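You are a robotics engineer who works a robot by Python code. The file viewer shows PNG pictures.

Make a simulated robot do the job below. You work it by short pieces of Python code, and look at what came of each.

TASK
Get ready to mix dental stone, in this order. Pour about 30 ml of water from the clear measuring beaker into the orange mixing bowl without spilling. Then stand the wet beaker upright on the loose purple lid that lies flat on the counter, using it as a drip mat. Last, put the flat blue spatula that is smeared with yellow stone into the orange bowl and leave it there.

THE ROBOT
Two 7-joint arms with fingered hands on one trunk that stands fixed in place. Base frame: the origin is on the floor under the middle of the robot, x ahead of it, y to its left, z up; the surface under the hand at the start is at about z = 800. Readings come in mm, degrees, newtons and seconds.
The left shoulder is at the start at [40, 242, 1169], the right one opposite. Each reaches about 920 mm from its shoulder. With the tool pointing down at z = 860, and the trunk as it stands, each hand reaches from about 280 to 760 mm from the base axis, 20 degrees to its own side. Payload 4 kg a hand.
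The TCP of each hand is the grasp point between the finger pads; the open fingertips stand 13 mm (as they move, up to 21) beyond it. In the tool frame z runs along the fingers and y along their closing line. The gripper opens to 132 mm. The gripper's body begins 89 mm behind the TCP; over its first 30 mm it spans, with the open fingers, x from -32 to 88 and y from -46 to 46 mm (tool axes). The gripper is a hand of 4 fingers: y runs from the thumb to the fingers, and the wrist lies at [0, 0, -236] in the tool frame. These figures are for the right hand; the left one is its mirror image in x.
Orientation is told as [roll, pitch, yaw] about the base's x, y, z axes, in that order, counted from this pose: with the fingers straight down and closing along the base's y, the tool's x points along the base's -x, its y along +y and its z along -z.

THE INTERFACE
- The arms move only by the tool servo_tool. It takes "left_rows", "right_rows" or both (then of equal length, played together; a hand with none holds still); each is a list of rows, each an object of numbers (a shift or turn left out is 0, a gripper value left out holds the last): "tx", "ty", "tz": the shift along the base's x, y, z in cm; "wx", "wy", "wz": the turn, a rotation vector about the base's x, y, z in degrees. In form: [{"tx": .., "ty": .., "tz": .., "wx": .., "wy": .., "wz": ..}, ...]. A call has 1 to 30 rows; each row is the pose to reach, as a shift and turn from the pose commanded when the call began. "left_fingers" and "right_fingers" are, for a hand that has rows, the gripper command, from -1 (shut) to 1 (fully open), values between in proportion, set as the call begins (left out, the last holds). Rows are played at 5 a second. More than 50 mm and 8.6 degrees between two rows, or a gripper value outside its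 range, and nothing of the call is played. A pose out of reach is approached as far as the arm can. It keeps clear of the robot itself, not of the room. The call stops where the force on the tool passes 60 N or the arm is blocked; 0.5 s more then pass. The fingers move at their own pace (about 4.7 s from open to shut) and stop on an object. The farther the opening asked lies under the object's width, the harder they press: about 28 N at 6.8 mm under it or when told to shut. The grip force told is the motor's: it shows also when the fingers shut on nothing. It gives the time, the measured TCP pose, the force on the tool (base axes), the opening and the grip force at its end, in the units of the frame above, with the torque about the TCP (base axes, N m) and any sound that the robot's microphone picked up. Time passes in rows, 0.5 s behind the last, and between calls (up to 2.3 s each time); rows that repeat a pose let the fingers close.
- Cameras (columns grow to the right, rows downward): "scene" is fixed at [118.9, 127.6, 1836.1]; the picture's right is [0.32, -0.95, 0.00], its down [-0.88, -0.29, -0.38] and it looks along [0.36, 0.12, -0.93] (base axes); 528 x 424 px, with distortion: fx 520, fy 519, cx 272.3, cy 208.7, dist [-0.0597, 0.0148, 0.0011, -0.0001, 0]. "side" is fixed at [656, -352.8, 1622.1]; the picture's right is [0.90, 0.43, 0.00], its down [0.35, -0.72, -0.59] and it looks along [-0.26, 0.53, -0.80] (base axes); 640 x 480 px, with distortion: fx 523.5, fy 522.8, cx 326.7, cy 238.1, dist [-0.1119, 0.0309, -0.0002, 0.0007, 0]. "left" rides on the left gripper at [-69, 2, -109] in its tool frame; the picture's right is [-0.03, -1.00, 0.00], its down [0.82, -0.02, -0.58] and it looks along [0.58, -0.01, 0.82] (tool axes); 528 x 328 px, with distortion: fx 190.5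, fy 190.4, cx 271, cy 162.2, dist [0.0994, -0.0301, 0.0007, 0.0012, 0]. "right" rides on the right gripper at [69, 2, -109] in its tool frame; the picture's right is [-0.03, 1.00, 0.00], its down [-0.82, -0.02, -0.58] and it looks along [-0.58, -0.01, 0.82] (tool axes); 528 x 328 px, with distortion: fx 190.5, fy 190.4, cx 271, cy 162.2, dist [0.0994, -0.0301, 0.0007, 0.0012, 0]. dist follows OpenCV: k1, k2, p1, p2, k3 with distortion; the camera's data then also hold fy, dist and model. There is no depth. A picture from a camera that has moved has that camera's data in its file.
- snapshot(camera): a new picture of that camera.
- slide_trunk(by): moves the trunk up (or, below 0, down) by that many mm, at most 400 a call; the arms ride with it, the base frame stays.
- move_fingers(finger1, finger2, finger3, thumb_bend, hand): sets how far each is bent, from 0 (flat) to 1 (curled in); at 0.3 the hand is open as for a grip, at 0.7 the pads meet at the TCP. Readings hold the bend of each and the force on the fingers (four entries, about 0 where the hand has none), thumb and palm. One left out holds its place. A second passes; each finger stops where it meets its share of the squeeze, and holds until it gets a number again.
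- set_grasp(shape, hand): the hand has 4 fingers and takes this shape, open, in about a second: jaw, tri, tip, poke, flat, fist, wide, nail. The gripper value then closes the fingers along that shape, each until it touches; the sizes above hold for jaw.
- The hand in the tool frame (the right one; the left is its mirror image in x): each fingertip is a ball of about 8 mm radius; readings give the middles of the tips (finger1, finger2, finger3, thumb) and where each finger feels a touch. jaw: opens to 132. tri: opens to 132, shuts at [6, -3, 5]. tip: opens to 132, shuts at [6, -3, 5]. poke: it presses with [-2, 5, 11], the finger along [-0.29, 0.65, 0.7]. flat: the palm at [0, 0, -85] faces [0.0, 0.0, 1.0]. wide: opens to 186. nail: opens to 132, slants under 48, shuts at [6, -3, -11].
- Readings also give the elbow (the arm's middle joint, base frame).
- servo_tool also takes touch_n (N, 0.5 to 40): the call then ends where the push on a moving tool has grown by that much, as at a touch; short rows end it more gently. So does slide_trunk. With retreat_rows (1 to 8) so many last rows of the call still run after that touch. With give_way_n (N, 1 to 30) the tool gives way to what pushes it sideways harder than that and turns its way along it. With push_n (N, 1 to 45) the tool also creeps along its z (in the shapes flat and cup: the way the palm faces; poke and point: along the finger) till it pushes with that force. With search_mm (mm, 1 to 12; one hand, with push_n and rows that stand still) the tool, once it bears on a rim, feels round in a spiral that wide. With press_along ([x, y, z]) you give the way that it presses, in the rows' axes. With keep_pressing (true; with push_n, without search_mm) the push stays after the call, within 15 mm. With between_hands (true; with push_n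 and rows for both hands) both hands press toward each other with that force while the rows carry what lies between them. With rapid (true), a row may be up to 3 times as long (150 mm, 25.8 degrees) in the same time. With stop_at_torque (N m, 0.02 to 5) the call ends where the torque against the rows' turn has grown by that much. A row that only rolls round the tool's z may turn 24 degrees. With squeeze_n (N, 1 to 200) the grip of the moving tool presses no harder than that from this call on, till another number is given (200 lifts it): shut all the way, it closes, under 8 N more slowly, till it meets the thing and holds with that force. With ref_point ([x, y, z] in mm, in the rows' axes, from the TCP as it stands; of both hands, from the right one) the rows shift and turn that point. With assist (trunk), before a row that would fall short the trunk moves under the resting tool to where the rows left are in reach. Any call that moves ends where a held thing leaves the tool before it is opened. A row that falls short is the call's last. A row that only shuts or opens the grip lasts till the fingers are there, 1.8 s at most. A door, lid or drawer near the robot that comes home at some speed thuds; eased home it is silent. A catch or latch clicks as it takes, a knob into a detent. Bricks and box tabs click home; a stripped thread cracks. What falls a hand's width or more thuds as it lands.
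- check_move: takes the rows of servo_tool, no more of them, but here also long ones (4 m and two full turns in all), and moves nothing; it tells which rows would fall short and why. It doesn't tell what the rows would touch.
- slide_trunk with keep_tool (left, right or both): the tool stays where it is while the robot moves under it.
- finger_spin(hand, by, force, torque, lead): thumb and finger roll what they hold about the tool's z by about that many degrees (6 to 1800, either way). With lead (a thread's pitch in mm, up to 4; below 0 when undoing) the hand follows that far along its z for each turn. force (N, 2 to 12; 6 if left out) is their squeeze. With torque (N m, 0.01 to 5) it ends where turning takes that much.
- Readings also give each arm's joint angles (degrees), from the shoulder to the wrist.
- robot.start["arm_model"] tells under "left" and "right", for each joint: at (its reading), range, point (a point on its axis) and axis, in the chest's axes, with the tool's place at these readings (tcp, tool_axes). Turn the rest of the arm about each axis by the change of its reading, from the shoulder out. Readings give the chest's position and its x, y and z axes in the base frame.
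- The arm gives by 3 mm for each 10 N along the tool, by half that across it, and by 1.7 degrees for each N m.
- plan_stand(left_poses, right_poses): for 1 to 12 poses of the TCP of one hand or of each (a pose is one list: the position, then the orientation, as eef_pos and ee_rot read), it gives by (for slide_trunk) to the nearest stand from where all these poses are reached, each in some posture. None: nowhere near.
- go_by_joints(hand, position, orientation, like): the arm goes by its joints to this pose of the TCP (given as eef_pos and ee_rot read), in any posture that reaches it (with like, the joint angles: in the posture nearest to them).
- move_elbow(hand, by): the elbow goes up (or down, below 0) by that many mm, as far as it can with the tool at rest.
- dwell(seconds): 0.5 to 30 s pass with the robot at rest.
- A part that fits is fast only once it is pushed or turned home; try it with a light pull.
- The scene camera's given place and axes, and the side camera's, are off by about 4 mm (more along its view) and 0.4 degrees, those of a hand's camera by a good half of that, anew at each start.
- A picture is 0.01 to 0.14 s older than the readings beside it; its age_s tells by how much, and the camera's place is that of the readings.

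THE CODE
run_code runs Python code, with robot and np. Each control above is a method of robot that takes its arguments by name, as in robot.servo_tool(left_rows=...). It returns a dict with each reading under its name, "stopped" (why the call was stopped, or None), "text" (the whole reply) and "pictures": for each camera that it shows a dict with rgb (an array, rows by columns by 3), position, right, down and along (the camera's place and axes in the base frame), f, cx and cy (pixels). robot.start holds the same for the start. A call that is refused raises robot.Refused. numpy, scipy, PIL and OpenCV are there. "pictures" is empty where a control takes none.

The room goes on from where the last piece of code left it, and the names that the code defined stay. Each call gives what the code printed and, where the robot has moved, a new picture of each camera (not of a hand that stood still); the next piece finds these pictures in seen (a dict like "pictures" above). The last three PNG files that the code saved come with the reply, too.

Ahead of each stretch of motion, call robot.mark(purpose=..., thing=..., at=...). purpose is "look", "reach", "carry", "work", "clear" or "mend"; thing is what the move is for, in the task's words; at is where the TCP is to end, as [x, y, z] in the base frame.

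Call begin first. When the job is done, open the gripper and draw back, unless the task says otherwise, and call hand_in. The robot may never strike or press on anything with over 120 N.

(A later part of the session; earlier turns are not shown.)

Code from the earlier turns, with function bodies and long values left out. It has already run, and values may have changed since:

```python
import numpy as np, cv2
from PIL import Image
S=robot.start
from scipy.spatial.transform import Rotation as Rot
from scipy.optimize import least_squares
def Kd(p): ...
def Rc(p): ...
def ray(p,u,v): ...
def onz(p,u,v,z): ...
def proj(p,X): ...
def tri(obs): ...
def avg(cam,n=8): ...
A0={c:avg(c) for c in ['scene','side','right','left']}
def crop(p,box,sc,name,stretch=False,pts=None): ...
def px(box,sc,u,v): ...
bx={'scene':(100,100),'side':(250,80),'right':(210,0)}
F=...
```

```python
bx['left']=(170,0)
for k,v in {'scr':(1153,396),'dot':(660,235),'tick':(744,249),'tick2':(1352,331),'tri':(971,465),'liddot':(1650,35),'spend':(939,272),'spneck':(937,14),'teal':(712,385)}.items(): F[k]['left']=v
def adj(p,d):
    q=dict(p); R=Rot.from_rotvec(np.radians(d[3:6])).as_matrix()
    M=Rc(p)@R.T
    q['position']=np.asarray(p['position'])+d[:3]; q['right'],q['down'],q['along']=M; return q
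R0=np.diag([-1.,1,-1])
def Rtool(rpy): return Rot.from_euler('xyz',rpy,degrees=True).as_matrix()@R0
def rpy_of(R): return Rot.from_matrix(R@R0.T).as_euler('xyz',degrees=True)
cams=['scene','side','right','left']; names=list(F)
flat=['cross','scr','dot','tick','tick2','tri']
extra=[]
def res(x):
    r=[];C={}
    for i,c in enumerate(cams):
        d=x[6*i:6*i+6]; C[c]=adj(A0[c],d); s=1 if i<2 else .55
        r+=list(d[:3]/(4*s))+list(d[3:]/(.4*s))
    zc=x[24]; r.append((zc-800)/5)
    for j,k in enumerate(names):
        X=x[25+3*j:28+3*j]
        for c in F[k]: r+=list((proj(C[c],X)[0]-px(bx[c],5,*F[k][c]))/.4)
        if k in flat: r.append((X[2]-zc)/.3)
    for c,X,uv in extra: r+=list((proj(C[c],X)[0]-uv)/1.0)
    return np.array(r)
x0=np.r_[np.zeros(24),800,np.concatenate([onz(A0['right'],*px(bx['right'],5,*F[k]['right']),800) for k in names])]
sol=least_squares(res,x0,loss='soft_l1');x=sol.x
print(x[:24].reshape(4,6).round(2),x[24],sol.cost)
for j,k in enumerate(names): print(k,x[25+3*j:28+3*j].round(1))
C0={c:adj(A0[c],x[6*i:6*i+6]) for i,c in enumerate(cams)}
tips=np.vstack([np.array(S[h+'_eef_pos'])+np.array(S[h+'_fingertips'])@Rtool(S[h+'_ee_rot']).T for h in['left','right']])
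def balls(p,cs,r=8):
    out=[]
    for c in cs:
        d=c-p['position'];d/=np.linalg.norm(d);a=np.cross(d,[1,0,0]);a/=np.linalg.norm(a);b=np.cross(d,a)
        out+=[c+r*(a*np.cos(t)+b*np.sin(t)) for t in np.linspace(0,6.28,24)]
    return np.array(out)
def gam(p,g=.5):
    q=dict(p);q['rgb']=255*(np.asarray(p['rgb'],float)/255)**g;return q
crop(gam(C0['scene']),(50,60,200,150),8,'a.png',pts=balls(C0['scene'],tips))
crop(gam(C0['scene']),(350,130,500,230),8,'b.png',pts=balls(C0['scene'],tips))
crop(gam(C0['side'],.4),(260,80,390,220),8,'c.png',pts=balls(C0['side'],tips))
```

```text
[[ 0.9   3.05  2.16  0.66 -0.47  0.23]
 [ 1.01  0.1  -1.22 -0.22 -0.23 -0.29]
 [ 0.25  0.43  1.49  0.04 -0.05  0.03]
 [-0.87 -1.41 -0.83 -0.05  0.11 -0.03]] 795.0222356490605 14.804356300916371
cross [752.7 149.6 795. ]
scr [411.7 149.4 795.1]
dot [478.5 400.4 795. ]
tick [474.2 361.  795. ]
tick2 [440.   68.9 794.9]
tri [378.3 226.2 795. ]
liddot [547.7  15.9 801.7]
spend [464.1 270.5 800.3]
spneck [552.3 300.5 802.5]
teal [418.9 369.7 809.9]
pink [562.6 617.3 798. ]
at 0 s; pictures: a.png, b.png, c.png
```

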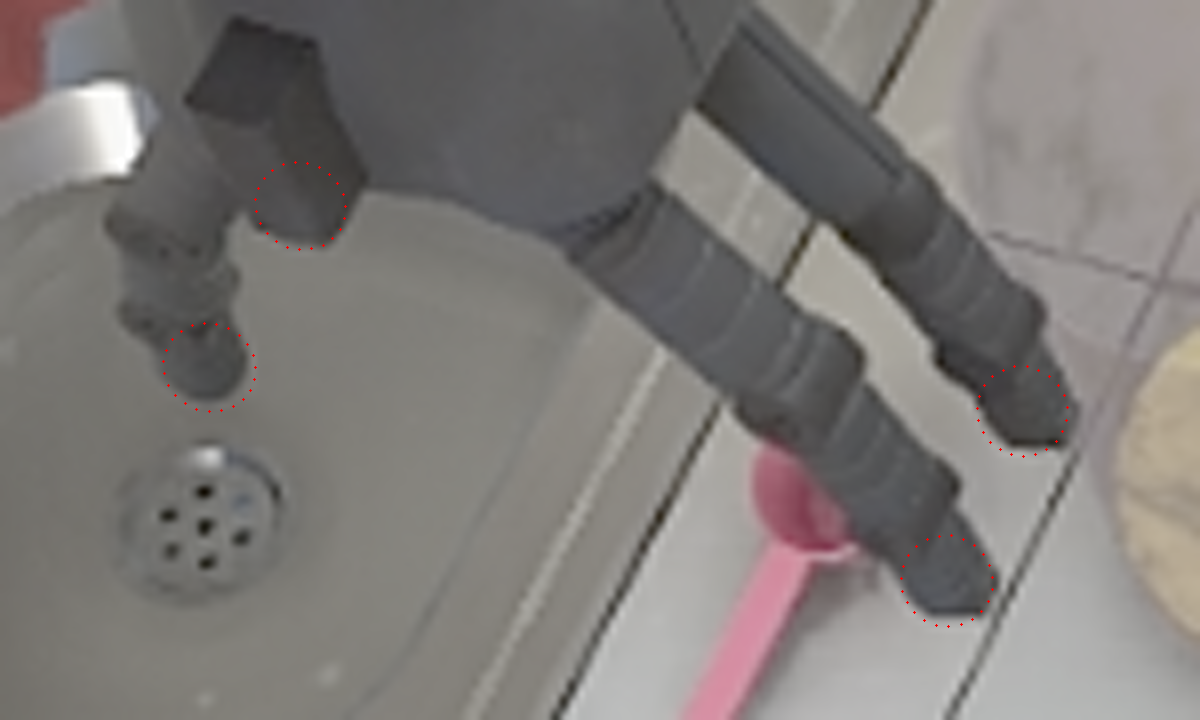

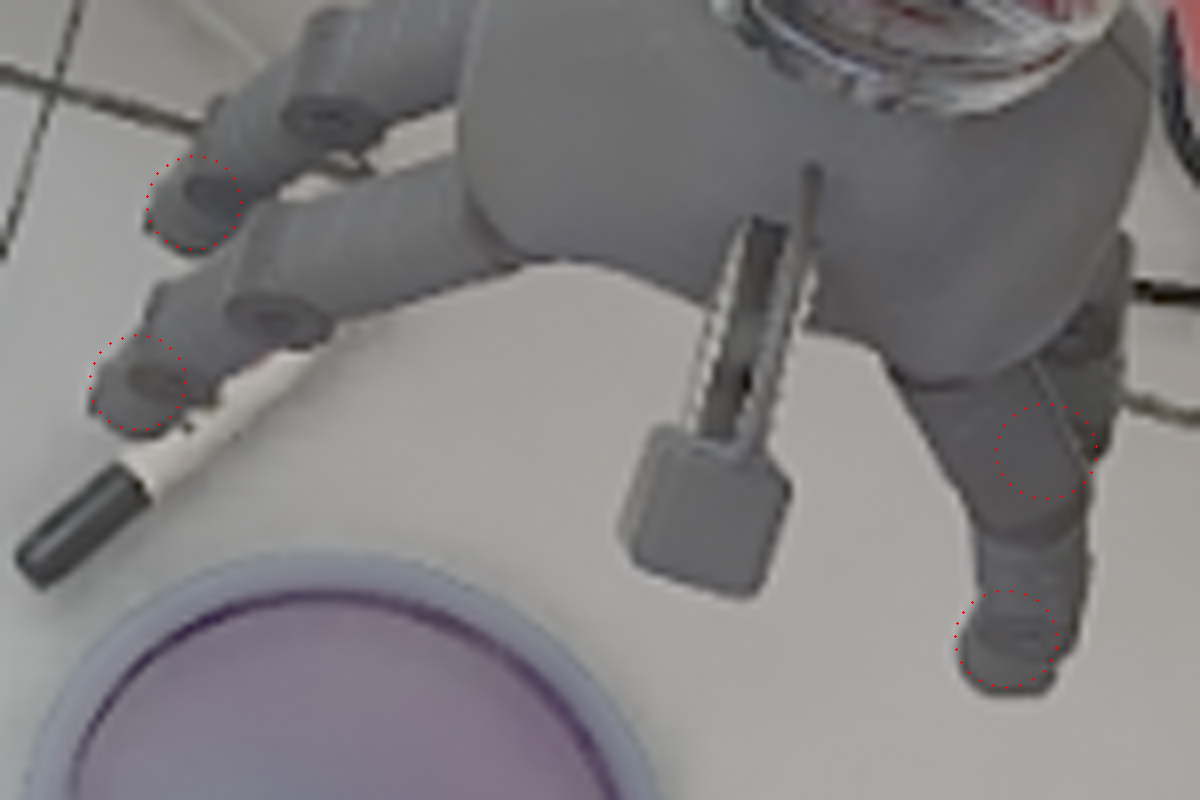

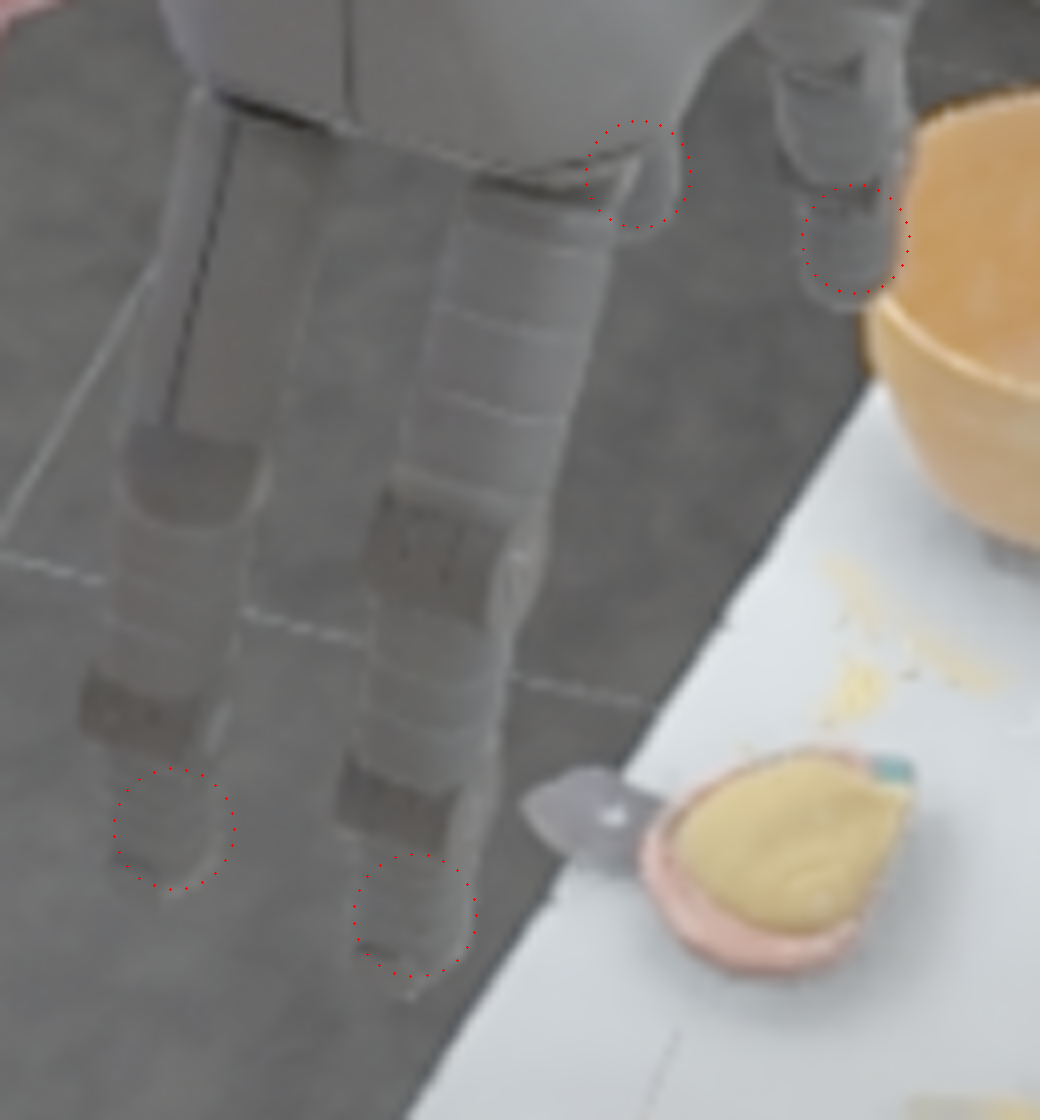

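```python
def circ(c,r,n=90,R=np.eye(3)):
    t=np.linspace(0,2*np.pi,n,endpoint=False); return np.asarray(c)+np.c_[r*np.cos(t),r*np.sin(t),0*t]@R.T
def fitcirc(obs,x0,zfix=None):
    def f(x):
        r=[]
        for p,pts in obs:
            q=proj(p,circ([x[0],x[1],zfix or x[2]],x[3],1440))
            for uv in pts: r.append(np.min(np.linalg.norm(q-uv,axis=1))*np.sign(np.linalg.norm(onz(p,*uv,zfix or x[2])[:2]-x[:2])-x[3]))
        return np.array(r)
    s=least_squares(f,x0,diff_step=1e-3); return s.x.round(1),round(float(np.std(s.fun)),2)
def P(b,sc,l): return [px(b,sc,*q) for q in l]
b1,b2,b3=(290,145),(410,220),(315,100)
rim=fitcirc([(C0['scene'],P(b1,16,[(400,143),(500,163),(590,220),(640,300),(638,400),(590,490),(300,170),(215,245),(185,340),(200,440)])),
 (C0['side'],P(b2,16,[(280,320),(265,410),(375,550),(450,588),(520,605),(630,603),(745,540),(795,460),(795,345),(740,260),(340,225)])),
 (C0['right'],P(b3,16,[(400,635),(300,620),(240,550),(540,590),(615,510),(635,420),(420,297),(330,335),(260,400)]))],[620,190,890,28])
wat=fitcirc([(C0['scene'],P(b1,16,[(390,345),(300,370),(225,440),(500,378),(570,480),(400,680),(300,660),(490,655)])),
 (C0['side'],P(b2,16,[(325,490),(440,455),(560,485),(660,580),(500,820),(400,800),(300,755),(590,805)])),
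 (C0['right'],P(b3,16,[(310,478),(245,455),(400,450),(505,320),(370,195),(280,225),(205,320)]))],[620,190,840,22])
bas=fitcirc([(C0['scene'],P(b1,16,[(370,783),(290,760),(450,765),(235,700),(505,720)])),
 (C0['side'],P(b2,16,[(420,970),(320,945),(250,880),(520,950),(580,890)])),
 (C0['right'],P(b3,16,[(310,122),(240,155),(185,220),(370,145)]))],[620,190,795,20],795)
print('rim',rim,'water',wat,'base',bas)
bowl=fitcirc([(C0['scene'],P(bx['scene'],5,[(240,404),(130,443),(67,560),(100,650),(220,702),(320,655),(382,540),(345,450)])),
 (C0['side'],P(bx['side'],5,[(730,60),(830,88),(884,160),(840,225),(740,252),(650,235),(650,72)])),
 (C0['left'],P(bx['left'],5,[(400,251),(300,300),(266,400),(320,525),(430,573),(530,520),(563,420),(510,305)]))],[400,500,880,60])
lid=fitcirc([(C0['scene'],P(bx['scene'],5,[(1460,520),(1340,560),(1290,680),(1350,805),(1480,856),(1600,805),(1645,690),(1590,570)])),
 (C0['side'],P(bx['side'],5,[(550,1108),(400,1170),(335,1310),(400,1460),(560,1518),(720,1455),(778,1320),(710,1170)])),
 (C0['right'],P(bx['right'],5,[(260,311),(160,350),(119,450),(170,570),(270,608),(370,560),(404,460),(360,355)]))],[547,15,805,75])
print('bowl',bowl,'lid inner',lid)
bb=fitcirc([(C0['left'],P(bx['left'],5,[(425,318),(370,380),(430,455),(490,390)])),(C0['scene'],P(bx['scene'],5,[(265,560),(200,610),(320,580),(215,675)]))],[400,500,805,28]);print('bowl floor',bb)
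pts=np.vstack([circ(q[0][:3],q[0][3]) for q in (rim,wat,bas)])
crop(C0['scene'],(290,145,340,205),16,'a.png',True,pts)
crop(C0['side'],(410,220,470,290),16,'b.png',True,pts)
crop(C0['right'],(315,100,365,150),16,'c.png',True,pts)
```

```text
rim (array([614.4, 211.9, 882. ,  29.7]), 0.3) water (array([615.1, 212.2, 832.4,  25. ]), 0.27) base (array([614.6, 212.4, 795. ,  22. ]), 0.25)
bowl (array([414.1, 509.3, 880.8,  63.6]), 0.48) lid inner (array([547.4,  15.3, 806.4,  75. ]), 0.44)
bowl floor (array([412.2, 508.5, 800.3,  30.6]), 0.27)
at 0 s; pictures: a.png, b.png, c.png
```

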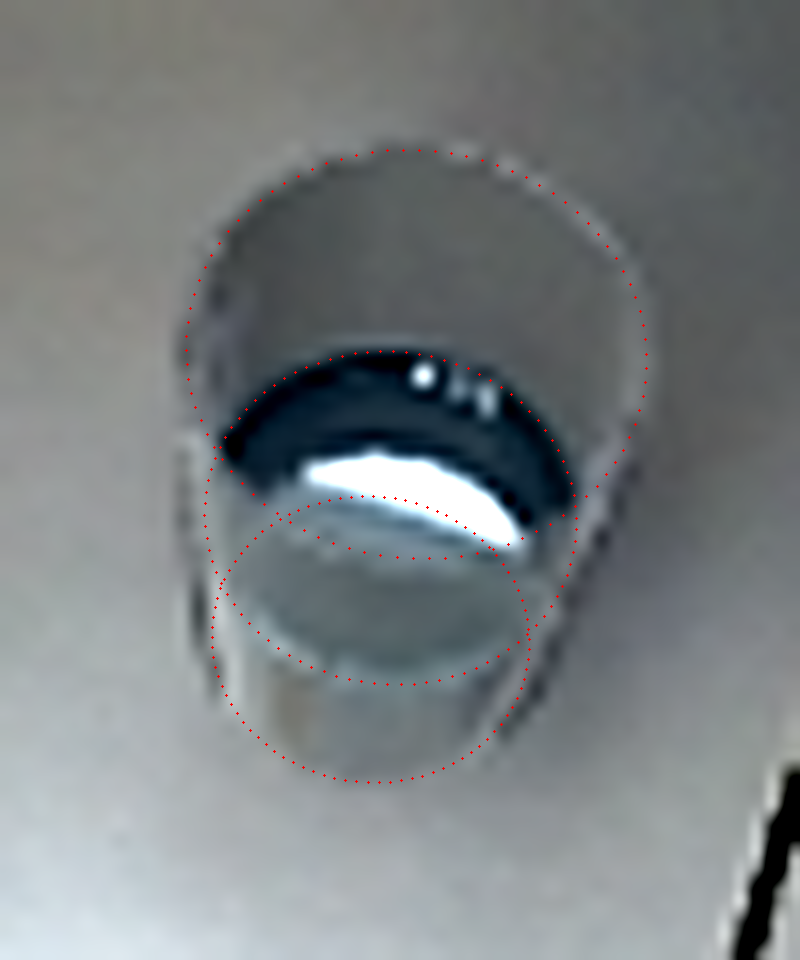

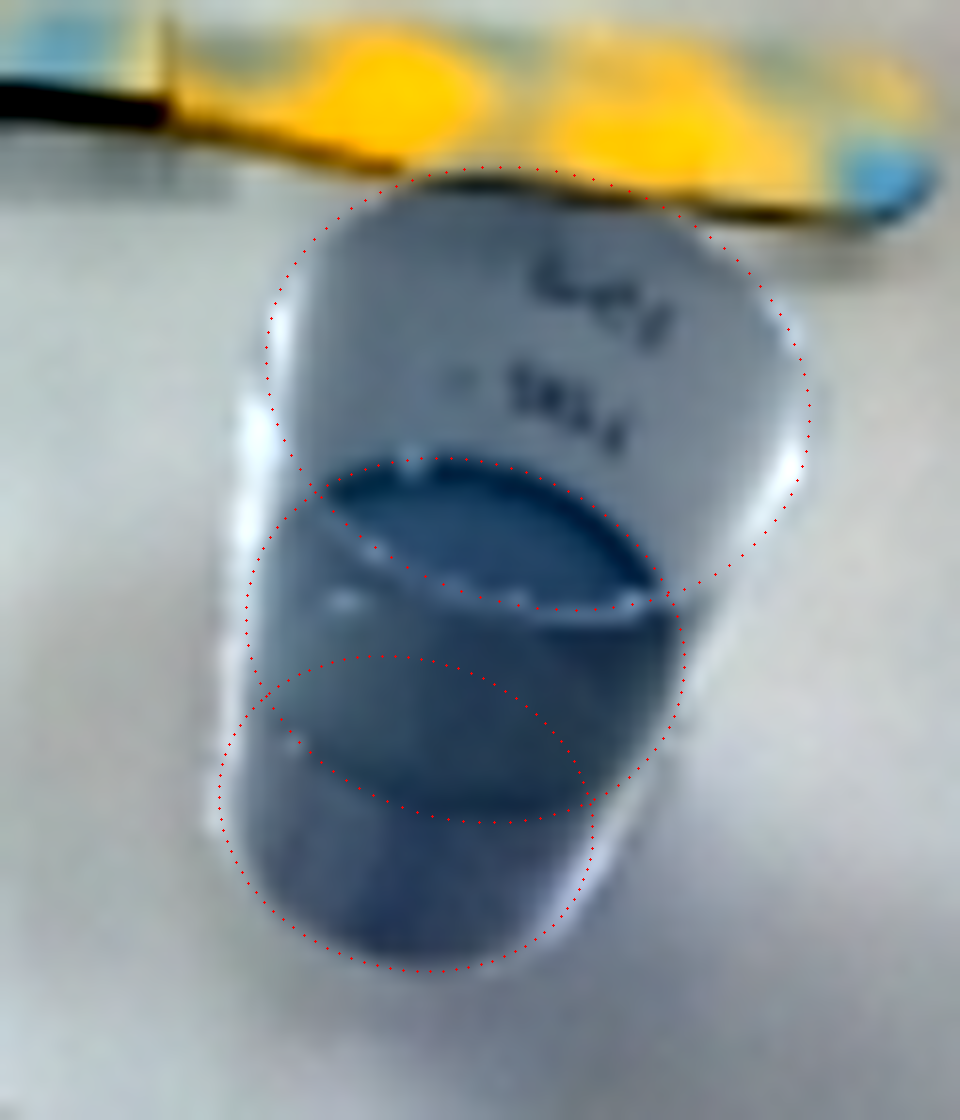

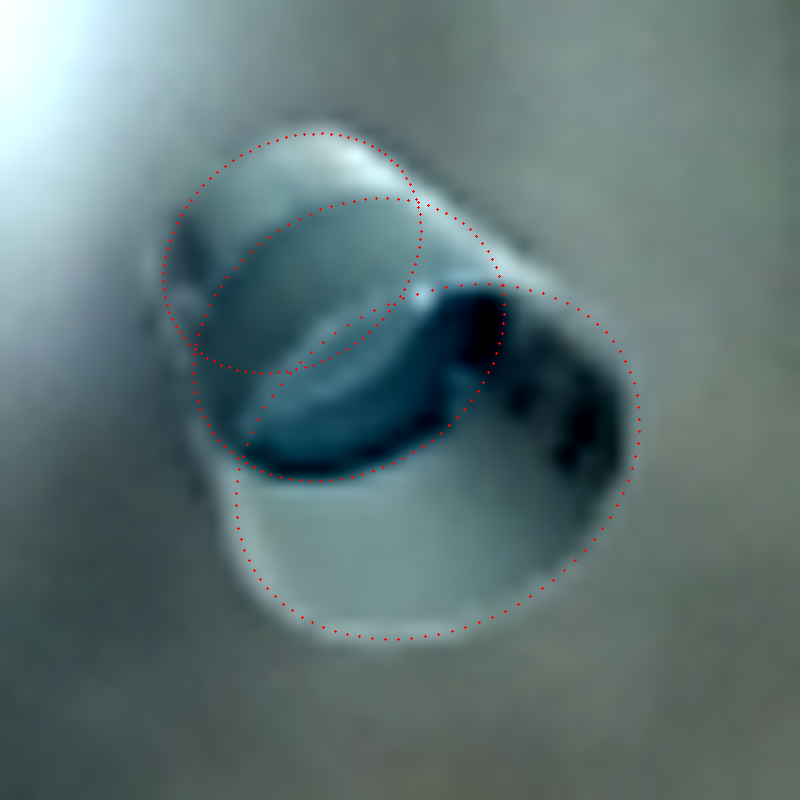

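```python
ZC=795.;BK=np.array([614.7,212.2]);BOWL=np.array([413.6,509.1,881]);LID=np.array([547.5,15.5,801.5])
def rin(z): return 25+(z-37.4)*0.085
def Vup(z,z0=2.5): zz=np.linspace(z0,z,400); return np.trapezoid(np.pi*rin(zz)**2,zz)/1e3
def Vtilt(th,H=87,z0=2.5,head=0):
    t=np.radians(th);zz=np.linspace(z0,H,800);r=rin(zz)
    d=rin(H)-((H-zz)*np.cos(t)+head)/np.sin(t); d=np.clip(d,-r,r)
    return np.trapezoid(r*r*np.arccos(d/r)-d*np.sqrt(r*r-d*d),zz)/1e3
print('V0',Vup(37.4)); print([(t,round(Vtilt(t),1),round(Vtilt(t,head=2),1)) for t in range(54,84,2)])
for nm,uv in [('100',(565,408)),('150',(600,300)),('100tick',(460,380))]:
    o,r=ray(C0['side'],*px(b2,16,*uv)); s=np.linspace(800,1100,3001);X=o+s[:,None]*r
    e=np.linalg.norm(X[:,:2]-BK,axis=1)-rin(X[:,2]-ZC)-1; i=np.where(e<0)[0][-1]; print(nm,X[i].round(1),Vup(X[i,2]-ZC))
big=fitcirc([(C0['scene'],[(210,41),(249,68),(170,72),(185,48),(238,49),(205,97)]),(C0['side'],P(bx['side'],5,[(1370,78),(1260,110),(1218,190),(1270,295),(1400,365),(1500,380)]))],[690,470,980,80]);print('big',big)
teal=fitcirc([(C0['scene'],[(370,15),(334,45),(374,79),(415,50)]),(C0['side'],[(551,275),(590,236),(580,318),(625,335)])],[830,130,980,80]);print('teal',teal)
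AM=S['arm_model'];CP=np.array(S['chest position']);CA=np.array(S['chest axes']).T
def fk(h,q):
    m=AM[h];R=np.eye(3);t=np.zeros(3);pts=[]
    for i in range(7):
        p=np.array(m['point'][i]);a=np.array(m['axis'][i]);a=a/np.linalg.norm(a)
        pts.append(R@p+t)
        Ri=Rot.from_rotvec(a*np.radians(q[i]-m['at'][i])).as_matrix()
        t=R@(p-Ri@p)+t;R=R@Ri
    return CP+CA@(R@np.array(m['tcp'])+t),CA@R@np.array(m['tool_axes']).T,[CP+CA@p for p in pts]
for h in['left','right']:
    p,R,pts=fk(h,S[h+'_joint angles']);print(p.round(1),R.round(2).tolist(),pts[3].round(0))
def ik(h,p,R,q0,w=.02):
    lo,hi=np.array(AM[h]['range']).T
    def f(q):
        a,B,pts=fk(h,q); return np.r_[a-p,200*Rot.from_matrix(B@R.T).as_rotvec(),w*(q-q0)]
    s=least_squares(f,np.clip(q0,lo+.1,hi-.1),bounds=(lo,hi));return s.x,np.linalg.norm(s.fun[:6])
def Rside(h,psi,al,up=True):
    psi,al=np.radians([psi,al]);z=np.array([np.cos(psi)*np.cos(al),np.sin(psi)*np.cos(al),-np.sin(al)])
    u=np.array([np.cos(psi)*np.sin(al),np.sin(psi)*np.sin(al),np.cos(al)])
    x=u if (h=='right')==up else -u
    return np.c_[x,np.cross(z,x),z]
def row(p0,R0_,p,R):
    d=(np.asarray(p)-p0)/10;w=Rot.from_matrix(R@R0_.T).as_rotvec(degrees=True)
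    return dict(tx=float(d[0]),ty=float(d[1]),tz=float(d[2]),wx=float(w[0]),wy=float(w[1]),wz=float(w[2]))
cur={h:(np.array(S[h+'_eef_pos']),Rtool(S[h+'_ee_rot'])) for h in['left','right']}
for h,psi in [('right',45),('right',60),('left',0),('left',-20)]:
    for up in (True,False):
        print(h,psi,up,robot.check_move(**{h+'_rows':[row(*cur[h],[*BK,838],Rside(h,psi,15,up))]})['text'])
```

```text
V0 60.71631660185375
[(54, np.float64(84.2), np.float64(91.4)), (56, np.float64(78.3), np.float64(85.8)), (58, np.float64(72.0), np.float64(79.8)), (60, np.float64(65.2), np.float64(73.2)), (62, np.float64(58.2), np.float64(66.2)), (64, np.float64(51.2), np.float64(59.2)), (66, np.float64(44.5), np.float64(52.2)), (68, np.float64(37.9), np.float64(45.4)), (70, np.float64(31.7), np.float64(38.9)), (72, np.float64(25.7), np.float64(32.6)), (74, np.float64(20.2), np.float64(26.7)), (76, np.float64(15.1), np.float64(21.1)), (78, np.float64(10.5), np.float64(16.0)), (80, np.float64(6.5), np.float64(11.3)), (82, np.float64(3.1), np.float64(7.2))]
100 [616.1 239.1 844. ] 84.32149977500434
150 [616.1 240.7 862.9] 127.08494622884308
100tick [604.  237.  844.8] 86.019287112788
big (array([697.8, 464.6, 990.4,  79.8]), 2.53)
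teal (array([862.5, 167.7, 990.9,  83.6]), 0.47)
[ 451.7  472.1 1213.7] [[-1.0, -0.0, 0.0], [-0.0, 1.0, -0.0], [-0.0, -0.0, -1.0]] [ 168.  545. 1302.]
[ 468.5   39.1 1213.9] [[-1.0, -0.0, -0.0], [-0.0, 1.0, -0.0], [0.0, -0.0, -1.0]] [ 368. -237. 1304.]
right 45 True every row is in reach
right fingertips at the last pose, as now bent (base frame): [[672.0, 167.0, 855.0], [665.0, 160.0, 820.0], [560.0, 265.0, 820.0], [567.0, 272.0, 855.0]]
right 45 False every row is in reach
right fingertips at the last pose, as now bent (base frame): [[560.0, 265.0, 820.0], [567.0, 271.0, 855.0], [672.0, 167.0, 855.0], [665.0, 160.0, 820.0]]
right 60 True every row is in reach
right fingertips at the last pose, as now bent (base frame): [[681.0, 184.0, 855.0], [677.0, 176.0, 820.0], [549.0, 250.0, 820.0], [553.0, 258.0, 855.0]]
right 60 False every row is in reach
right fingertips at the last pose, as now bent (base frame): [[548.0, 250.0, 820.0], [553.0, 258.0, 855.0], [681.0, 184.0, 855.0], [677.0, 176.0, 820.0]]
left 0 True left hand would fall short: row 1 (row 1: joint 5 at its end (1 is at the shoulder); short by 116.0 mm and 18.0 degrees; another posture of the arm reaches the last pose; with assist the robot looks for a place from which the rows are in reach)
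left fingertips at the last pose, as now bent (base frame): [[624.0, 286.0, 857.0], [615.0, 286.0, 822.0], [615.0, 138.0, 822.0], [624.0, 138.0, 857.0]]
left 0 False left hand would fall short: row 1 (row 1: joint 3, 5 at its end (1 is at the shoulder); short by 87.0 mm and 33.0 degrees; another posture of the arm reaches the last pose; with assist the robot looks for a place from which the rows are in reach)
left fingertips at the last pose, as now bent (base frame): [[615.0, 138.0, 822.0], [624.0, 138.0, 857.0], [624.0, 286.0, 857.0], [615.0, 286.0, 822.0]]
left -20 True every row is in reach
left fingertips at the last pose, as now bent (base frame): [[649.0, 278.0, 857.0], [640.0, 281.0, 822.0], [589.0, 142.0, 822.0], [598.0, 139.0, 857.0]]
left -20 False every row is in reach
left fingertips at the last pose, as now bent (base frame): [[589.0, 142.0, 822.0], [598.0, 139.0, 857.0], [649.0, 278.0, 857.0], [640.0, 281.0, 822.0]]
at 0 s; pictures: scene, side
```

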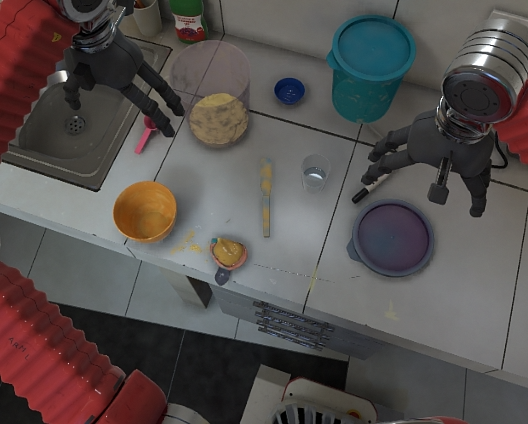

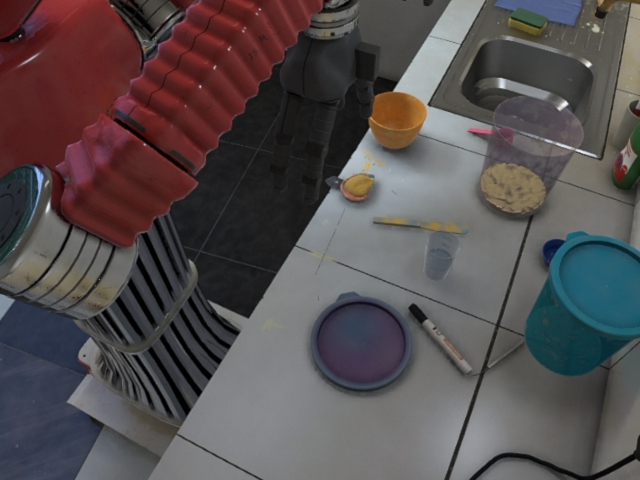

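```python
from scipy.spatial.transform import Slerp
from scipy.interpolate import CubicSpline, PchipInterpolator
def rz(a): return Rot.from_euler('z',a,degrees=True).as_matrix()
def rax(ax,a): ax=np.asarray(ax,float); return Rot.from_rotvec(ax/np.linalg.norm(ax)*np.radians(a)).as_matrix()
def hd(psi): return np.array([np.cos(np.radians(psi)),np.sin(np.radians(psi)),0])
def slerp(A,B,s): return Rot.from_rotvec(s*Rot.from_matrix(B@A.T).as_rotvec()).as_matrix()@A
def track(h,poses,q,n=8):
    p0,Ra=cur[h];q=np.array(q,float)
    for p,R in poses:
        for s in np.linspace(0,1,n+1)[1:]: q,e=ik(h,p0+(np.array(p)-p0)*s,slerp(Ra,R,s),q)
        pts=fk(h,q)[2];print('  ',np.round(p),q.round(0),'err',round(e,1),'elb',pts[3].round(0),'wr',pts[5].round(0));p0,Ra=np.array(p),R
for sg in(-1,1):
  for pp in (60,):
    al=15;G=np.array([*BK,837]);Rg=Rside('right',45,al);G=G-10*Rg[:,2]
    d=hd(pp-90*sg)
    Rb=Rside('right',pp,al)
    poses=[(G-90*hd(45)+[0,0,60],Rg),(G,Rg),(G+[0,0,80],Rg),(BOWL-d*80+[0,0,60],Rb),(BOWL-d*55+[0,0,45],rax(hd(pp),sg*78)@Rb),(BOWL-d*80+[0,0,60],Rb),(LID+[0,0,100],Rside('right',30,al)),(LID+[0,0,42],Rside('right',30,al))]
    print(sg,pp,robot.check_move(right_rows=[row(*cur['right'],*q) for q in poses])['text'])
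    track('right',poses,S['right_joint angles'])
```

```text
-1 60 right hand would fall short: row 4, 5, 6, 7 (row 4: the arm would meet the robot's body; short by 84.0 mm and 5.0 degrees; another posture of the arm reaches the last pose; with assist the robot looks for a place from which the rows are in reach)
right fingertips at the last pose, as now bent (base frame): [[590.0, -44.0, 861.0], [582.0, -48.0, 826.0], [509.0, 80.0, 826.0], [517.0, 85.0, 860.0]]
   [544. 142. 900.] [ 26.   7. -47. 106.   9. -41. 102.] err 0.0 elb [ 191. -261.  849.] wr [383. -20. 961.]
   [608. 205. 840.] [ 33.  -3. -49.  79.   9. -26. 101.] err 0.0 elb [ 227. -198.  871.] wr [447.  44. 901.]
   [608. 205. 920.] [ 37.  -4. -47.  88.  11. -38. 102.] err 0.0 elb [ 247. -198.  885.] wr [447.  44. 981.]
   [483. 469. 941.] [ 67. -23. -90.  62.   1. -26. 156.] err 22.1 elb [ 319.  -76. 1027.] wr [ 373.  246. 1000.]
   [461. 482. 926.] [ 55. -23. -90.  65. -35. -35.  99.] err 52.1 elb [283. -76. 971.] wr [315. 249. 944.]
   [483. 469. 941.] [ 67. -23. -90.  62.   1. -26. 156.] err 22.1 elb [ 319.  -76. 1027.] wr [ 373.  246. 1000.]
   [548.  16. 902.] [ 54.  35. -82. 119. -16. -54. 166.] err 0.0 elb [ 276. -418.  971.] wr [350. -99. 963.]
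   [548.  16. 844.] [ 48.  33. -83. 112. -26. -48. 171.] err 0.0 elb [ 257. -411.  944.] wr [350. -99. 905.]
1 60 right hand would fall short: row 4, 5, 6, 7 (row 4: the arm would meet the robot's body; short by 216.0 mm and 9.0 degrees; another posture of the arm reaches the last pose; with assist the robot looks for a place from which the rows are in reach)
right fingertips at the last pose, as now bent (base frame): [[590.0, -44.0, 861.0], [582.0, -48.0, 826.0], [509.0, 80.0, 826.0], [517.0, 85.0, 860.0]]
   [544. 142. 900.] [ 26.   7. -47. 106.   9. -41. 102.] err 0.0 elb [ 191. -261.  849.] wr [383. -20. 961.]
   [608. 205. 840.] [ 33.  -3. -49.  79.   9. -26. 101.] err 0.0 elb [ 227. -198.  871.] wr [447.  44. 901.]
   [608. 205. 920.] [ 37.  -4. -47.  88.  11. -38. 102.] err 0.0 elb [ 247. -198.  885.] wr [447.  44. 981.]
   [344. 549. 941.] [ 55. -23. -90.  75.  -9. -30. 153.] err 88.1 elb [281. -76. 969.] wr [269. 251. 980.]
   [366. 537. 926.] [ 48. -23. -81.  64.  36.  -6. 172.] err 63.5 elb [261. -77. 947.] wr [328. 244. 940.]
   [344. 549. 941.] [ 55. -23. -90.  75.  -9. -30. 153.] err 88.1 elb [281. -76. 969.] wr [269. 251. 980.]
   [548.  16. 902.] [ 50.  34. -78. 119. -16. -53. 163.] err 0.0 elb [ 267. -416.  959.] wr [350. -99. 963.]
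   [548.  16. 844.] [ 45.  33. -79. 112. -25. -47. 167.] err 0.0 elb [ 247. -409.  934.] wr [350. -99. 905.]
at 0 s; pictures: scene, side
```

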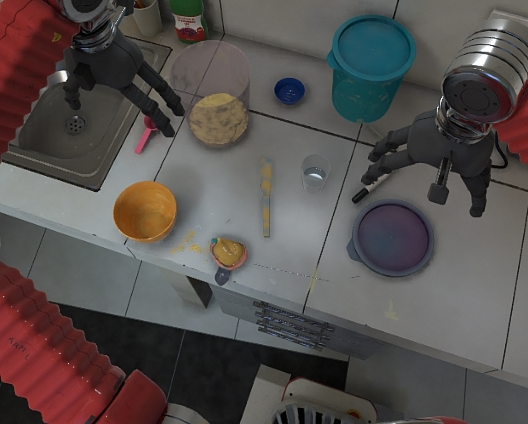

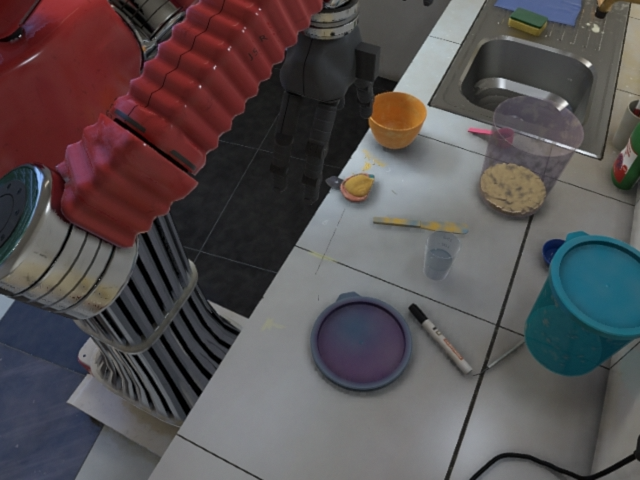

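```python
def chk(h,poses): return robot.check_move(**{h+'_rows':[row(*cur[h],*q) for q in poses]})['text'].split('\n')[0]
def route(h,pg,pp,pl,al,sg):
    G=np.array([*BK,837]);Rg=Rside(h,pg,al);G=G-10*Rg[:,2];d=hd(pp-90*sg);Rb=Rside(h,pp,al);B=BOWL-10*hd(pp)
    return [(G-80*hd(pg)+[0,0,70],Rg),(G,Rg),(G+[0,0,80],Rg),(B-d*80+[0,0,70],Rb),(B-d*55+[0,0,45],rax(hd(pp),sg*78)@Rb),(B-d*80+[0,0,70],Rb),(LID+[0,0,100],Rside(h,pl,al)),(LID+[0,0,42],Rside(h,pl,al))]
for pp in (70,80,90,100):
    print('right',pp,chk('right',route('right',55,pp,45,15,-1)))
track('right',route('right',55,85,45,15,-1),S['right_joint angles'])
for pg,pp,pl in [(-20,20,-35),(-20,45,-35),(-30,0,-45),(-20,70,-35)]:
    for sg in(-1,1): print('left',pg,pp,sg,chk('left',route('left',pg,pp,pl,15,sg)))
track('left',route('left',-20,20,-35,15,-1),S['left_joint angles'])
```

```text
right 70 right hand would fall short: row 4, 5, 6 (row 4: the arm would meet the robot's body; short by 75.0 mm and 4.0 degrees; another posture of the arm reaches the last pose; with assist the robot looks for a place from which the rows are in reach)
right 80 right hand would fall short: row 4, 5, 6, 7 (row 4: the arm would meet the robot's body; short by 60.0 mm and 5.0 degrees; another posture of the arm reaches the last pose; with assist the robot looks for a place from which the rows are in reach)
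right 90 right hand would fall short: row 4, 5, 6, 7 (row 4: the arm would meet the robot's body; short by 90.0 mm and 11.0 degrees; another posture of the arm reaches the last pose; with assist the robot looks for a place from which the rows are in reach)
right 100 right hand would fall short: row 4, 5, 6, 7 (row 4: the arm would meet the robot's body; short by 119.0 mm and 17.0 degrees; another posture of the arm reaches the last pose; with assist the robot looks for a place from which the rows are in reach)
   [563. 139. 910.] [ 36.  13. -49. 101.  33. -36.  90.] err 0.0 elb [ 239. -297.  880.] wr [432. -48. 971.]
   [609. 204. 840.] [ 42.   3. -56.  75.  38. -20.  84.] err 0.0 elb [ 267. -234.  897.] wr [478.  17. 901.]
   [609. 204. 920.] [ 44.   2. -51.  85.  34. -33.  89.] err 0.0 elb [ 279. -232.  907.] wr [478.  17. 981.]
   [492. 492. 951.] [ 73. -23. -90.  50. 112. -11.  45.] err 41.4 elb [ 332.  -76. 1056.] wr [ 447.  228. 1012.]
   [468. 494. 926.] [ 62. -23. -90.  56. -44.  -9. 114.] err 35.4 elb [ 303.  -76. 1000.] wr [383. 238. 948.]
   [492. 492. 951.] [ 73. -23. -90.  50. 112. -11.  45.] err 41.4 elb [ 332.  -76. 1056.] wr [ 447.  228. 1012.]
   [548.  16. 902.] [ 100.   28. -135.  116.  146.   47.   41.] err 0.0 elb [ 362. -391. 1179.] wr [ 386. -146.  963.]
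   [548.  16. 844.] [  92.   26. -136.  109.  139.   49.   44.] err 0.0 elb [ 365. -380. 1133.] wr [ 386. -146.  905.]
left -20 20 -1 left hand would fall short: row 1, 4, 5, 6, 7 (row 1: joint 5 at its end (1 is at the shoulder); short by 70.0 mm and 14.0 degrees; another posture of the arm reaches the last pose; with assist the robot looks for a place from which the rows are in reach)
left -20 20 1 left hand would fall short: row 1 (row 1: joint 5 at its end (1 is at the shoulder); short by 70.0 mm and 14.0 degrees; another posture of the arm reaches the last pose; with assist the robot looks for a place from which the rows are in reach)
left -20 45 -1 left hand would fall short: row 1, 4, 5, 6, 7 (row 1: joint 5 at its end (1 is at the shoulder); short by 70.0 mm and 14.0 degrees; another posture of the arm reaches the last pose; with assist the robot looks for a place from which the rows are in reach)
left -20 45 1 left hand would fall short: row 1, 4, 5, 6, 7 (row 1: joint 5 at its end (1 is at the shoulder); short by 70.0 mm and 14.0 degrees; another posture of the arm reaches the last pose; with assist the robot looks for a place from which the rows are in reach)
left -30 0 -1 left hand would fall short: row 1 (row 1: joint 5 at its end (1 is at the shoulder); short by 55.0 mm and 12.0 degrees; another posture of the arm reaches the last pose; with assist the robot looks for a place from which the rows are in reach)
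left -30 0 1 left hand would fall short: row 1 (row 1: joint 5 at its end (1 is at the shoulder); short by 55.0 mm and 12.0 degrees; another posture of the arm reaches the last pose; with assist the robot looks for a place from which the rows are in reach)
left -20 70 -1 left hand would fall short: row 1, 4, 5, 6, 7 (row 1: joint 5 at its end (1 is at the shoulder); short by 70.0 mm and 14.0 degrees; another posture of the arm reaches the last pose; with assist the robot looks for a place from which the rows are in reach)
left -20 70 1 left hand would fall short: row 1, 4, 5, 6, 7 (row 1: joint 5 at its end (1 is at the shoulder); short by 70.0 mm and 14.0 degrees; another posture of the arm reaches the last pose; with assist the robot looks for a place from which the rows are in reach)
   [530. 243. 910.] [  -2.   45.  -11.  129. -164.   33.  -63.] err 0.0 elb [ 39. 487. 913.] wr [316. 321. 971.]
   [606. 216. 840.] [   9.   34.  -21.  109. -164.   25.  -72.] err 0.0 elb [ 95. 431. 874.] wr [391. 294. 901.]
   [606. 216. 920.] [  14.   37.  -19.  118. -160.   37.  -69.] err 0.0 elb [117. 449. 891.] wr [391. 294. 981.]
   [432. 431. 951.] [  -7.   -9.   32.  144. -164.   56. -104.] err 7.8 elb [ -3. 203. 819.] wr [ 220.  357. 1004.]
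   [423. 454. 926.] [  -3.  -14.   53.  132. -116.   57.  -67.] err 0.0 elb [ 14. 181. 821.] wr [188. 432. 939.]
   [432. 431. 951.] [  -7.   -9.   32.  144. -164.   56. -104.] err 7.8 elb [ -3. 203. 819.] wr [ 220.  357. 1004.]
   [548.  16. 902.] [   4.   -8.  -12.  120. -155.   53. -120.] err 0.0 elb [ 68. 186. 820.] wr [360. 146. 963.]
   [548.  16. 844.] [   1.   -5.  -12.  113. -150.   44. -125.] err 0.0 elb [ 50. 204. 817.] wr [360. 146. 905.]
at 0 s; pictures: scene, side
```

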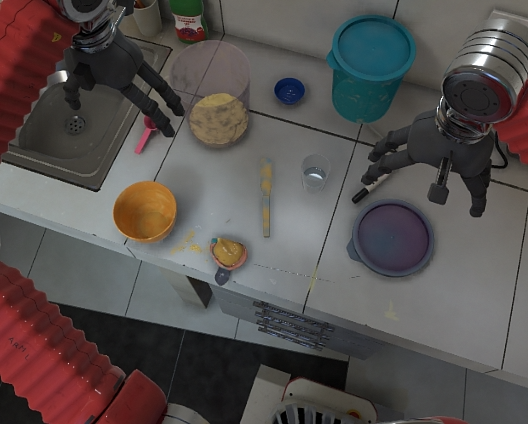

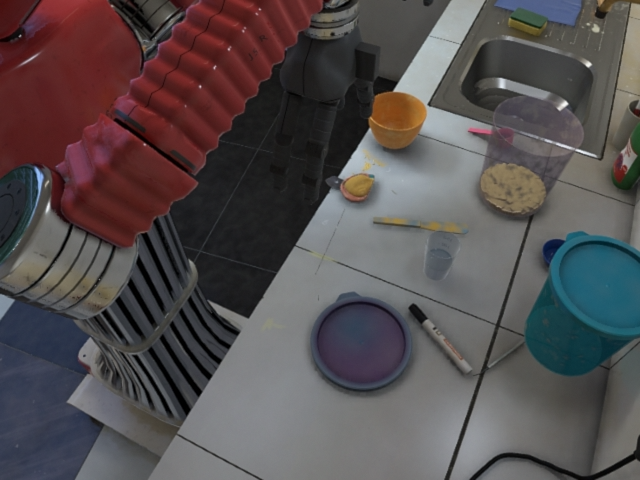

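```python
def bez(Ps,s):
    Ps=[np.asarray(p,float) for p in Ps]
    while len(Ps)>1: Ps=[a+(b-a)*s for a,b in zip(Ps[:-1],Ps[1:])]
    return Ps[0]
import re
def short(t): return re.sub(r'; another.*| \(1 is at the shoulder\)|left hand would fall short','',t)
for al in (15,20,25):
  for pg in (-20,-30,-40):
    for pp in (-20,0):
        r=route('left',pg,pp,-45,al,1);p0,Ra=cur['left']
        app=[(bez([p0,[560,330,1100],r[0][0]],s),slerp(Ra,r[0][1],s)) for s in np.linspace(0,1,9)[1:-1]]
        print(al,pg,pp,short(chk('left',app+r)))
```

```text
15 -20 -20 : row 7, 12, 13 (row 7: joint 5 at its end; short by 14.0 mm and 3.0 degrees
15 -20 0 : row 7 (row 7: joint 5 at its end; short by 14.0 mm and 3.0 degrees
15 -30 -20 : row 11, 12, 13, 14 (row 11: joint 1, 5 at its end; short by 145.0 mm and 4.0 degrees
15 -30 0 every row is in reach
15 -40 -20 every row is in reach
15 -40 0 every row is in reach
20 -20 -20 : row 12, 13 (row 12: joint 7 at its end; short by 13.0 mm and 32.0 degrees
20 -20 0 every row is in reach
20 -30 -20 : row 11, 12, 13, 14 (row 11: joint 1, 5 at its end; short by 196.0 mm and 5.0 degrees
20 -30 0 every row is in reach
20 -40 -20 every row is in reach
20 -40 0 every row is in reach
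25 -20 -20 every row is in reach
25 -20 0 every row is in reach
25 -30 -20 : row 14 (row 14: joint 3, 5 at its end; short by 294.0 mm and 13.0 degrees
25 -30 0 every row is in reach
25 -40 -20 : row 14, 15 (row 14: joint 1, 2 at its end; short by 38.0 mm and 1.0 degrees
25 -40 0 : row 12, 13, 14, 15 (row 12: joint 2, 5 at its end; short by 11.0 mm and 23.0 degrees
at 0 s; pictures: scene, side
```

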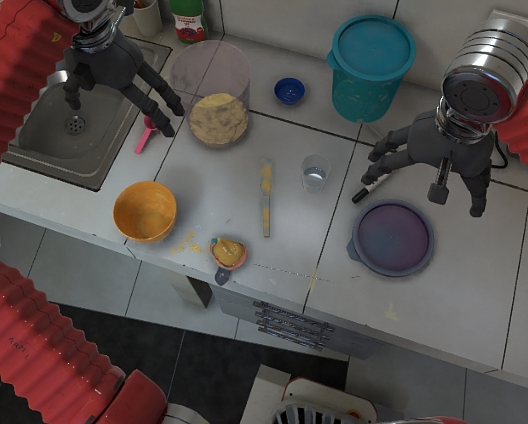

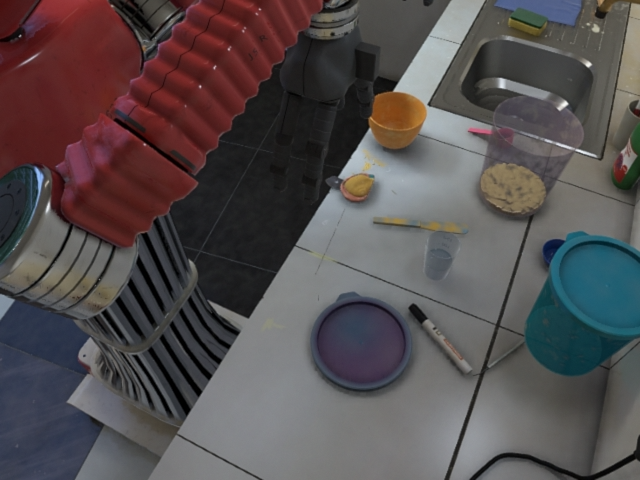

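```python
def fam(h,p,R,qs):
    lo,hi=np.array(AM[h]['range']).T;sh=fk(h,qs)[2][1];w=np.array(p)-236*R[:,2];a=(w-sh)/np.linalg.norm(w-sh)
    dn=np.array([0,0,-1.]);dn-=a*(dn@a);dn/=np.linalg.norm(dn);out=np.cross(a,dn)*(1 if h=='left' else -1);q=np.array(qs,float)
    for sw in range(0,121,15):
        e=dn*np.cos(np.radians(sw))+out*np.sin(np.radians(sw))
        def f(q):
            t,B,pts=fk(h,q);v=pts[3]-sh;v-=a*(v@a);v/=np.linalg.norm(v)
            return np.r_[t-p,200*Rot.from_matrix(B@R.T).as_rotvec(),100*(v-e)]
        s=least_squares(f,q);q=s.x;print('   sw',sw,q.round(0),'margin',np.minimum(q-lo,hi-q).min().round(0),'elb',fk(h,q)[2][3].round(0),round(s.cost,1))
r=route('left',-30,0,-45,20,1)
for i,nm in [(0,'pre'),(1,'grasp'),(3,'bowl up'),(4,'pour'),(7,'lid')]:
    print(nm,r[i][0].round(0),'wrist',(r[i][0]-236*r[i][1][:,2]).round(0));fam('left',*r[i],[9,20,-21,109,-140,25,-72])
```

```text
pre [537. 257. 910.] wrist [345. 368. 991.]
   sw 0 [   8.    1.   22.  124. -130.   76. -131.] margin 20.0 elb [ 88. 262. 818.] 0.0
   sw 15 [   3.   13.   15.  124. -127.   65. -122.] margin 20.0 elb [ 64. 332. 827.] 0.0
   sw 30 [   1.   26.    8.  124. -125.   54. -112.] margin 20.0 elb [ 50. 400. 852.] 0.0
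   sw 45 [  -0.   39.    1.  124. -126.   43. -102.] margin 20.0 elb [ 47. 463. 891.] 0.0
   sw 60 [   1.   51.   -8.  124. -131.   32.  -88.] margin 20.0 elb [ 56. 515. 943.] 0.0
   sw 75 [   7.   64.  -21.  124. -145.   23.  -65.] margin 19.0 elb [  75.  554. 1004.] 0.0
   sw 90 [  27.   74.  -48.  124. -175.   18.  -27.] margin -11.0 elb [ 104.  576. 1069.] 0.0
   sw 105 [  80.   77. -107.  124. -208.   20.   15.] margin -44.0 elb [ 140.  581. 1133.] 0.0
   sw 120 [ 115.   69. -149.  124. -226.   29.   41.] margin -62.0 elb [ 181.  567. 1194.] 0.0
grasp [607. 217. 840.] wrist [415. 328. 921.]
   sw 0 [  11.    1.   13.  106. -132.   60. -136.] margin 24.0 elb [110. 258. 822.] 0.0
   sw 15 [   9.   13.    3.  106. -130.   51. -126.] margin 34.0 elb [100. 323. 829.] 0.0
   sw 30 [  10.   24.   -6.  106. -129.   41. -115.] margin 35.0 elb [ 99. 386. 850.] 0.0
   sw 45 [  12.   36.  -17.  106. -131.   31. -102.] margin 33.0 elb [109. 441. 884.] 0.0
   sw 60 [  19.   46.  -31.  106. -141.   23.  -82.] margin 23.0 elb [128. 487. 928.] 0.0
   sw 75 [  30.   55.  -50.  106. -163.   17.  -49.] margin 1.0 elb [154. 519. 979.] 0.0
   sw 90 [  50.   61.  -76.  106. -197.   17.   -5.] margin -33.0 elb [ 187.  535. 1034.] 0.0
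   sw 105 [  73.   60. -106.  106. -220.   23.   28.] margin -56.0 elb [ 224.  535. 1089.] 0.0
   sw 120 [  92.   55. -132.  106. -229.   32.   47.] margin -65.0 elb [ 262.  518. 1141.] 0.0
bowl up [404. 589. 951.] wrist [ 182.  589. 1032.]
   sw 0 [  10.   13.   67.  119. -120.   88. -133.] margin 25.0 elb [ 83. 348. 833.] 0.0
   sw 15 [  -2.   18.   62.  119. -113.   76. -127.] margin 25.0 elb [ 18. 378. 842.] 0.0
   sw 30 [ -13.   24.   58.  119. -108.   64. -122.] margin 25.0 elb [-40. 412. 868.] 0.0
   sw 45 [ -25.   31.   55.  119. -104.   51. -118.] margin 25.0 elb [-87. 447. 909.] 0.0
   sw 60 [ -37.   39.   53.  119. -100.   38. -114.] margin 25.0 elb [-121.  482.  963.] 0.0
   sw 75 [ -51.   46.   54.  119.  -96.   25. -110.] margin 15.0 elb [-138.  514. 1025.] 0.0
   sw 90 [ -67.   53.   58.  119.  -91.   11. -108.] margin -1.0 elb [-137.  540. 1093.] 0.0
   sw 105 [ -87.   59.   66.  119. -100.   -2.  -92.] margin -21.0 elb [-119.  559. 1160.] 0.0
   sw 120 [-111.   63.   79.  119.  -87.  -15.  -98.] margin -45.0 elb [ -85.  570. 1222.] 0.0
pour [404. 564. 926.] wrist [182. 485. 943.]
   sw 0 [   0.   -7.   59.  127. -123.   50. -216.] margin -44.0 elb [ 30. 224. 815.] 0.0
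   sw 15 [ -10.    0.   51.  127. -126.   39. -205.] margin -33.0 elb [-32. 267. 823.] 0.0
   sw 30 [ -20.    9.   44.  127. -133.   28. -189.] margin -17.0 elb [-83. 318. 845.] 0.0
   sw 45 [ -29.   19.   39.  127. -152.   20. -162.] margin 10.0 elb [-120.  373.  881.] 0.0
   sw 60 [ -37.   29.   35.  127. -189.   17. -118.] margin -25.0 elb [-141.  429.  928.] 0.0
   sw 75 [ -46.   40.   32.  127. -218.   23.  -80.] margin -54.0 elb [-144.  481.  982.] 0.0
   sw 90 [ -55.   51.   31.  127. -231.   33.  -59.] margin -67.0 elb [-129.  526. 1040.] 0.0
   sw 105 [ -68.   62.   34.  127. -236.   44.  -46.] margin -72.0 elb [ -97.  562. 1098.] 0.0
   sw 120 [ -89.   72.   45.  127. -237.   56.  -36.] margin -73.0 elb [ -50.  585. 1153.] 0.0
lid [548.  16. 844.] wrist [391. 172. 924.]
   sw 0 [   7.   -1.  -11.  112. -141.   55. -128.] margin 22.0 elb [ 86. 233. 817.] 0.0
   sw 15 [  10.   11.  -21.  112. -141.   47. -115.] margin 23.0 elb [105. 299. 825.] 0.0
   sw 30 [  16.   22.  -31.  112. -144.   39. -100.] margin 20.0 elb [132. 358. 847.] 0.0
   sw 45 [  24.   31.  -44.  112. -151.   32.  -82.] margin 13.0 elb [165. 407. 881.] 0.0
   sw 60 [  35.   39.  -60.  112. -164.   27.  -58.] margin -0.0 elb [204. 442. 926.] 0.0
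   sw 75 [  50.   43.  -78.  112. -182.   26.  -29.] margin -18.0 elb [244. 461. 979.] 0.0
   sw 90 [  67.   43.  -99.  112. -200.   28.   -1.] margin -36.0 elb [ 284.  462. 1035.] 0.0
   sw 105 [  82.   39. -118.  112. -211.   34.   21.] margin -47.0 elb [ 320.  446. 1091.] 0.0
   sw 120 [  94.   32. -134.  112. -217.   41.   39.] margin -53.0 elb [ 350.  413. 1143.] 0.0
at 0 s; pictures: none, as the robot has not moved
```

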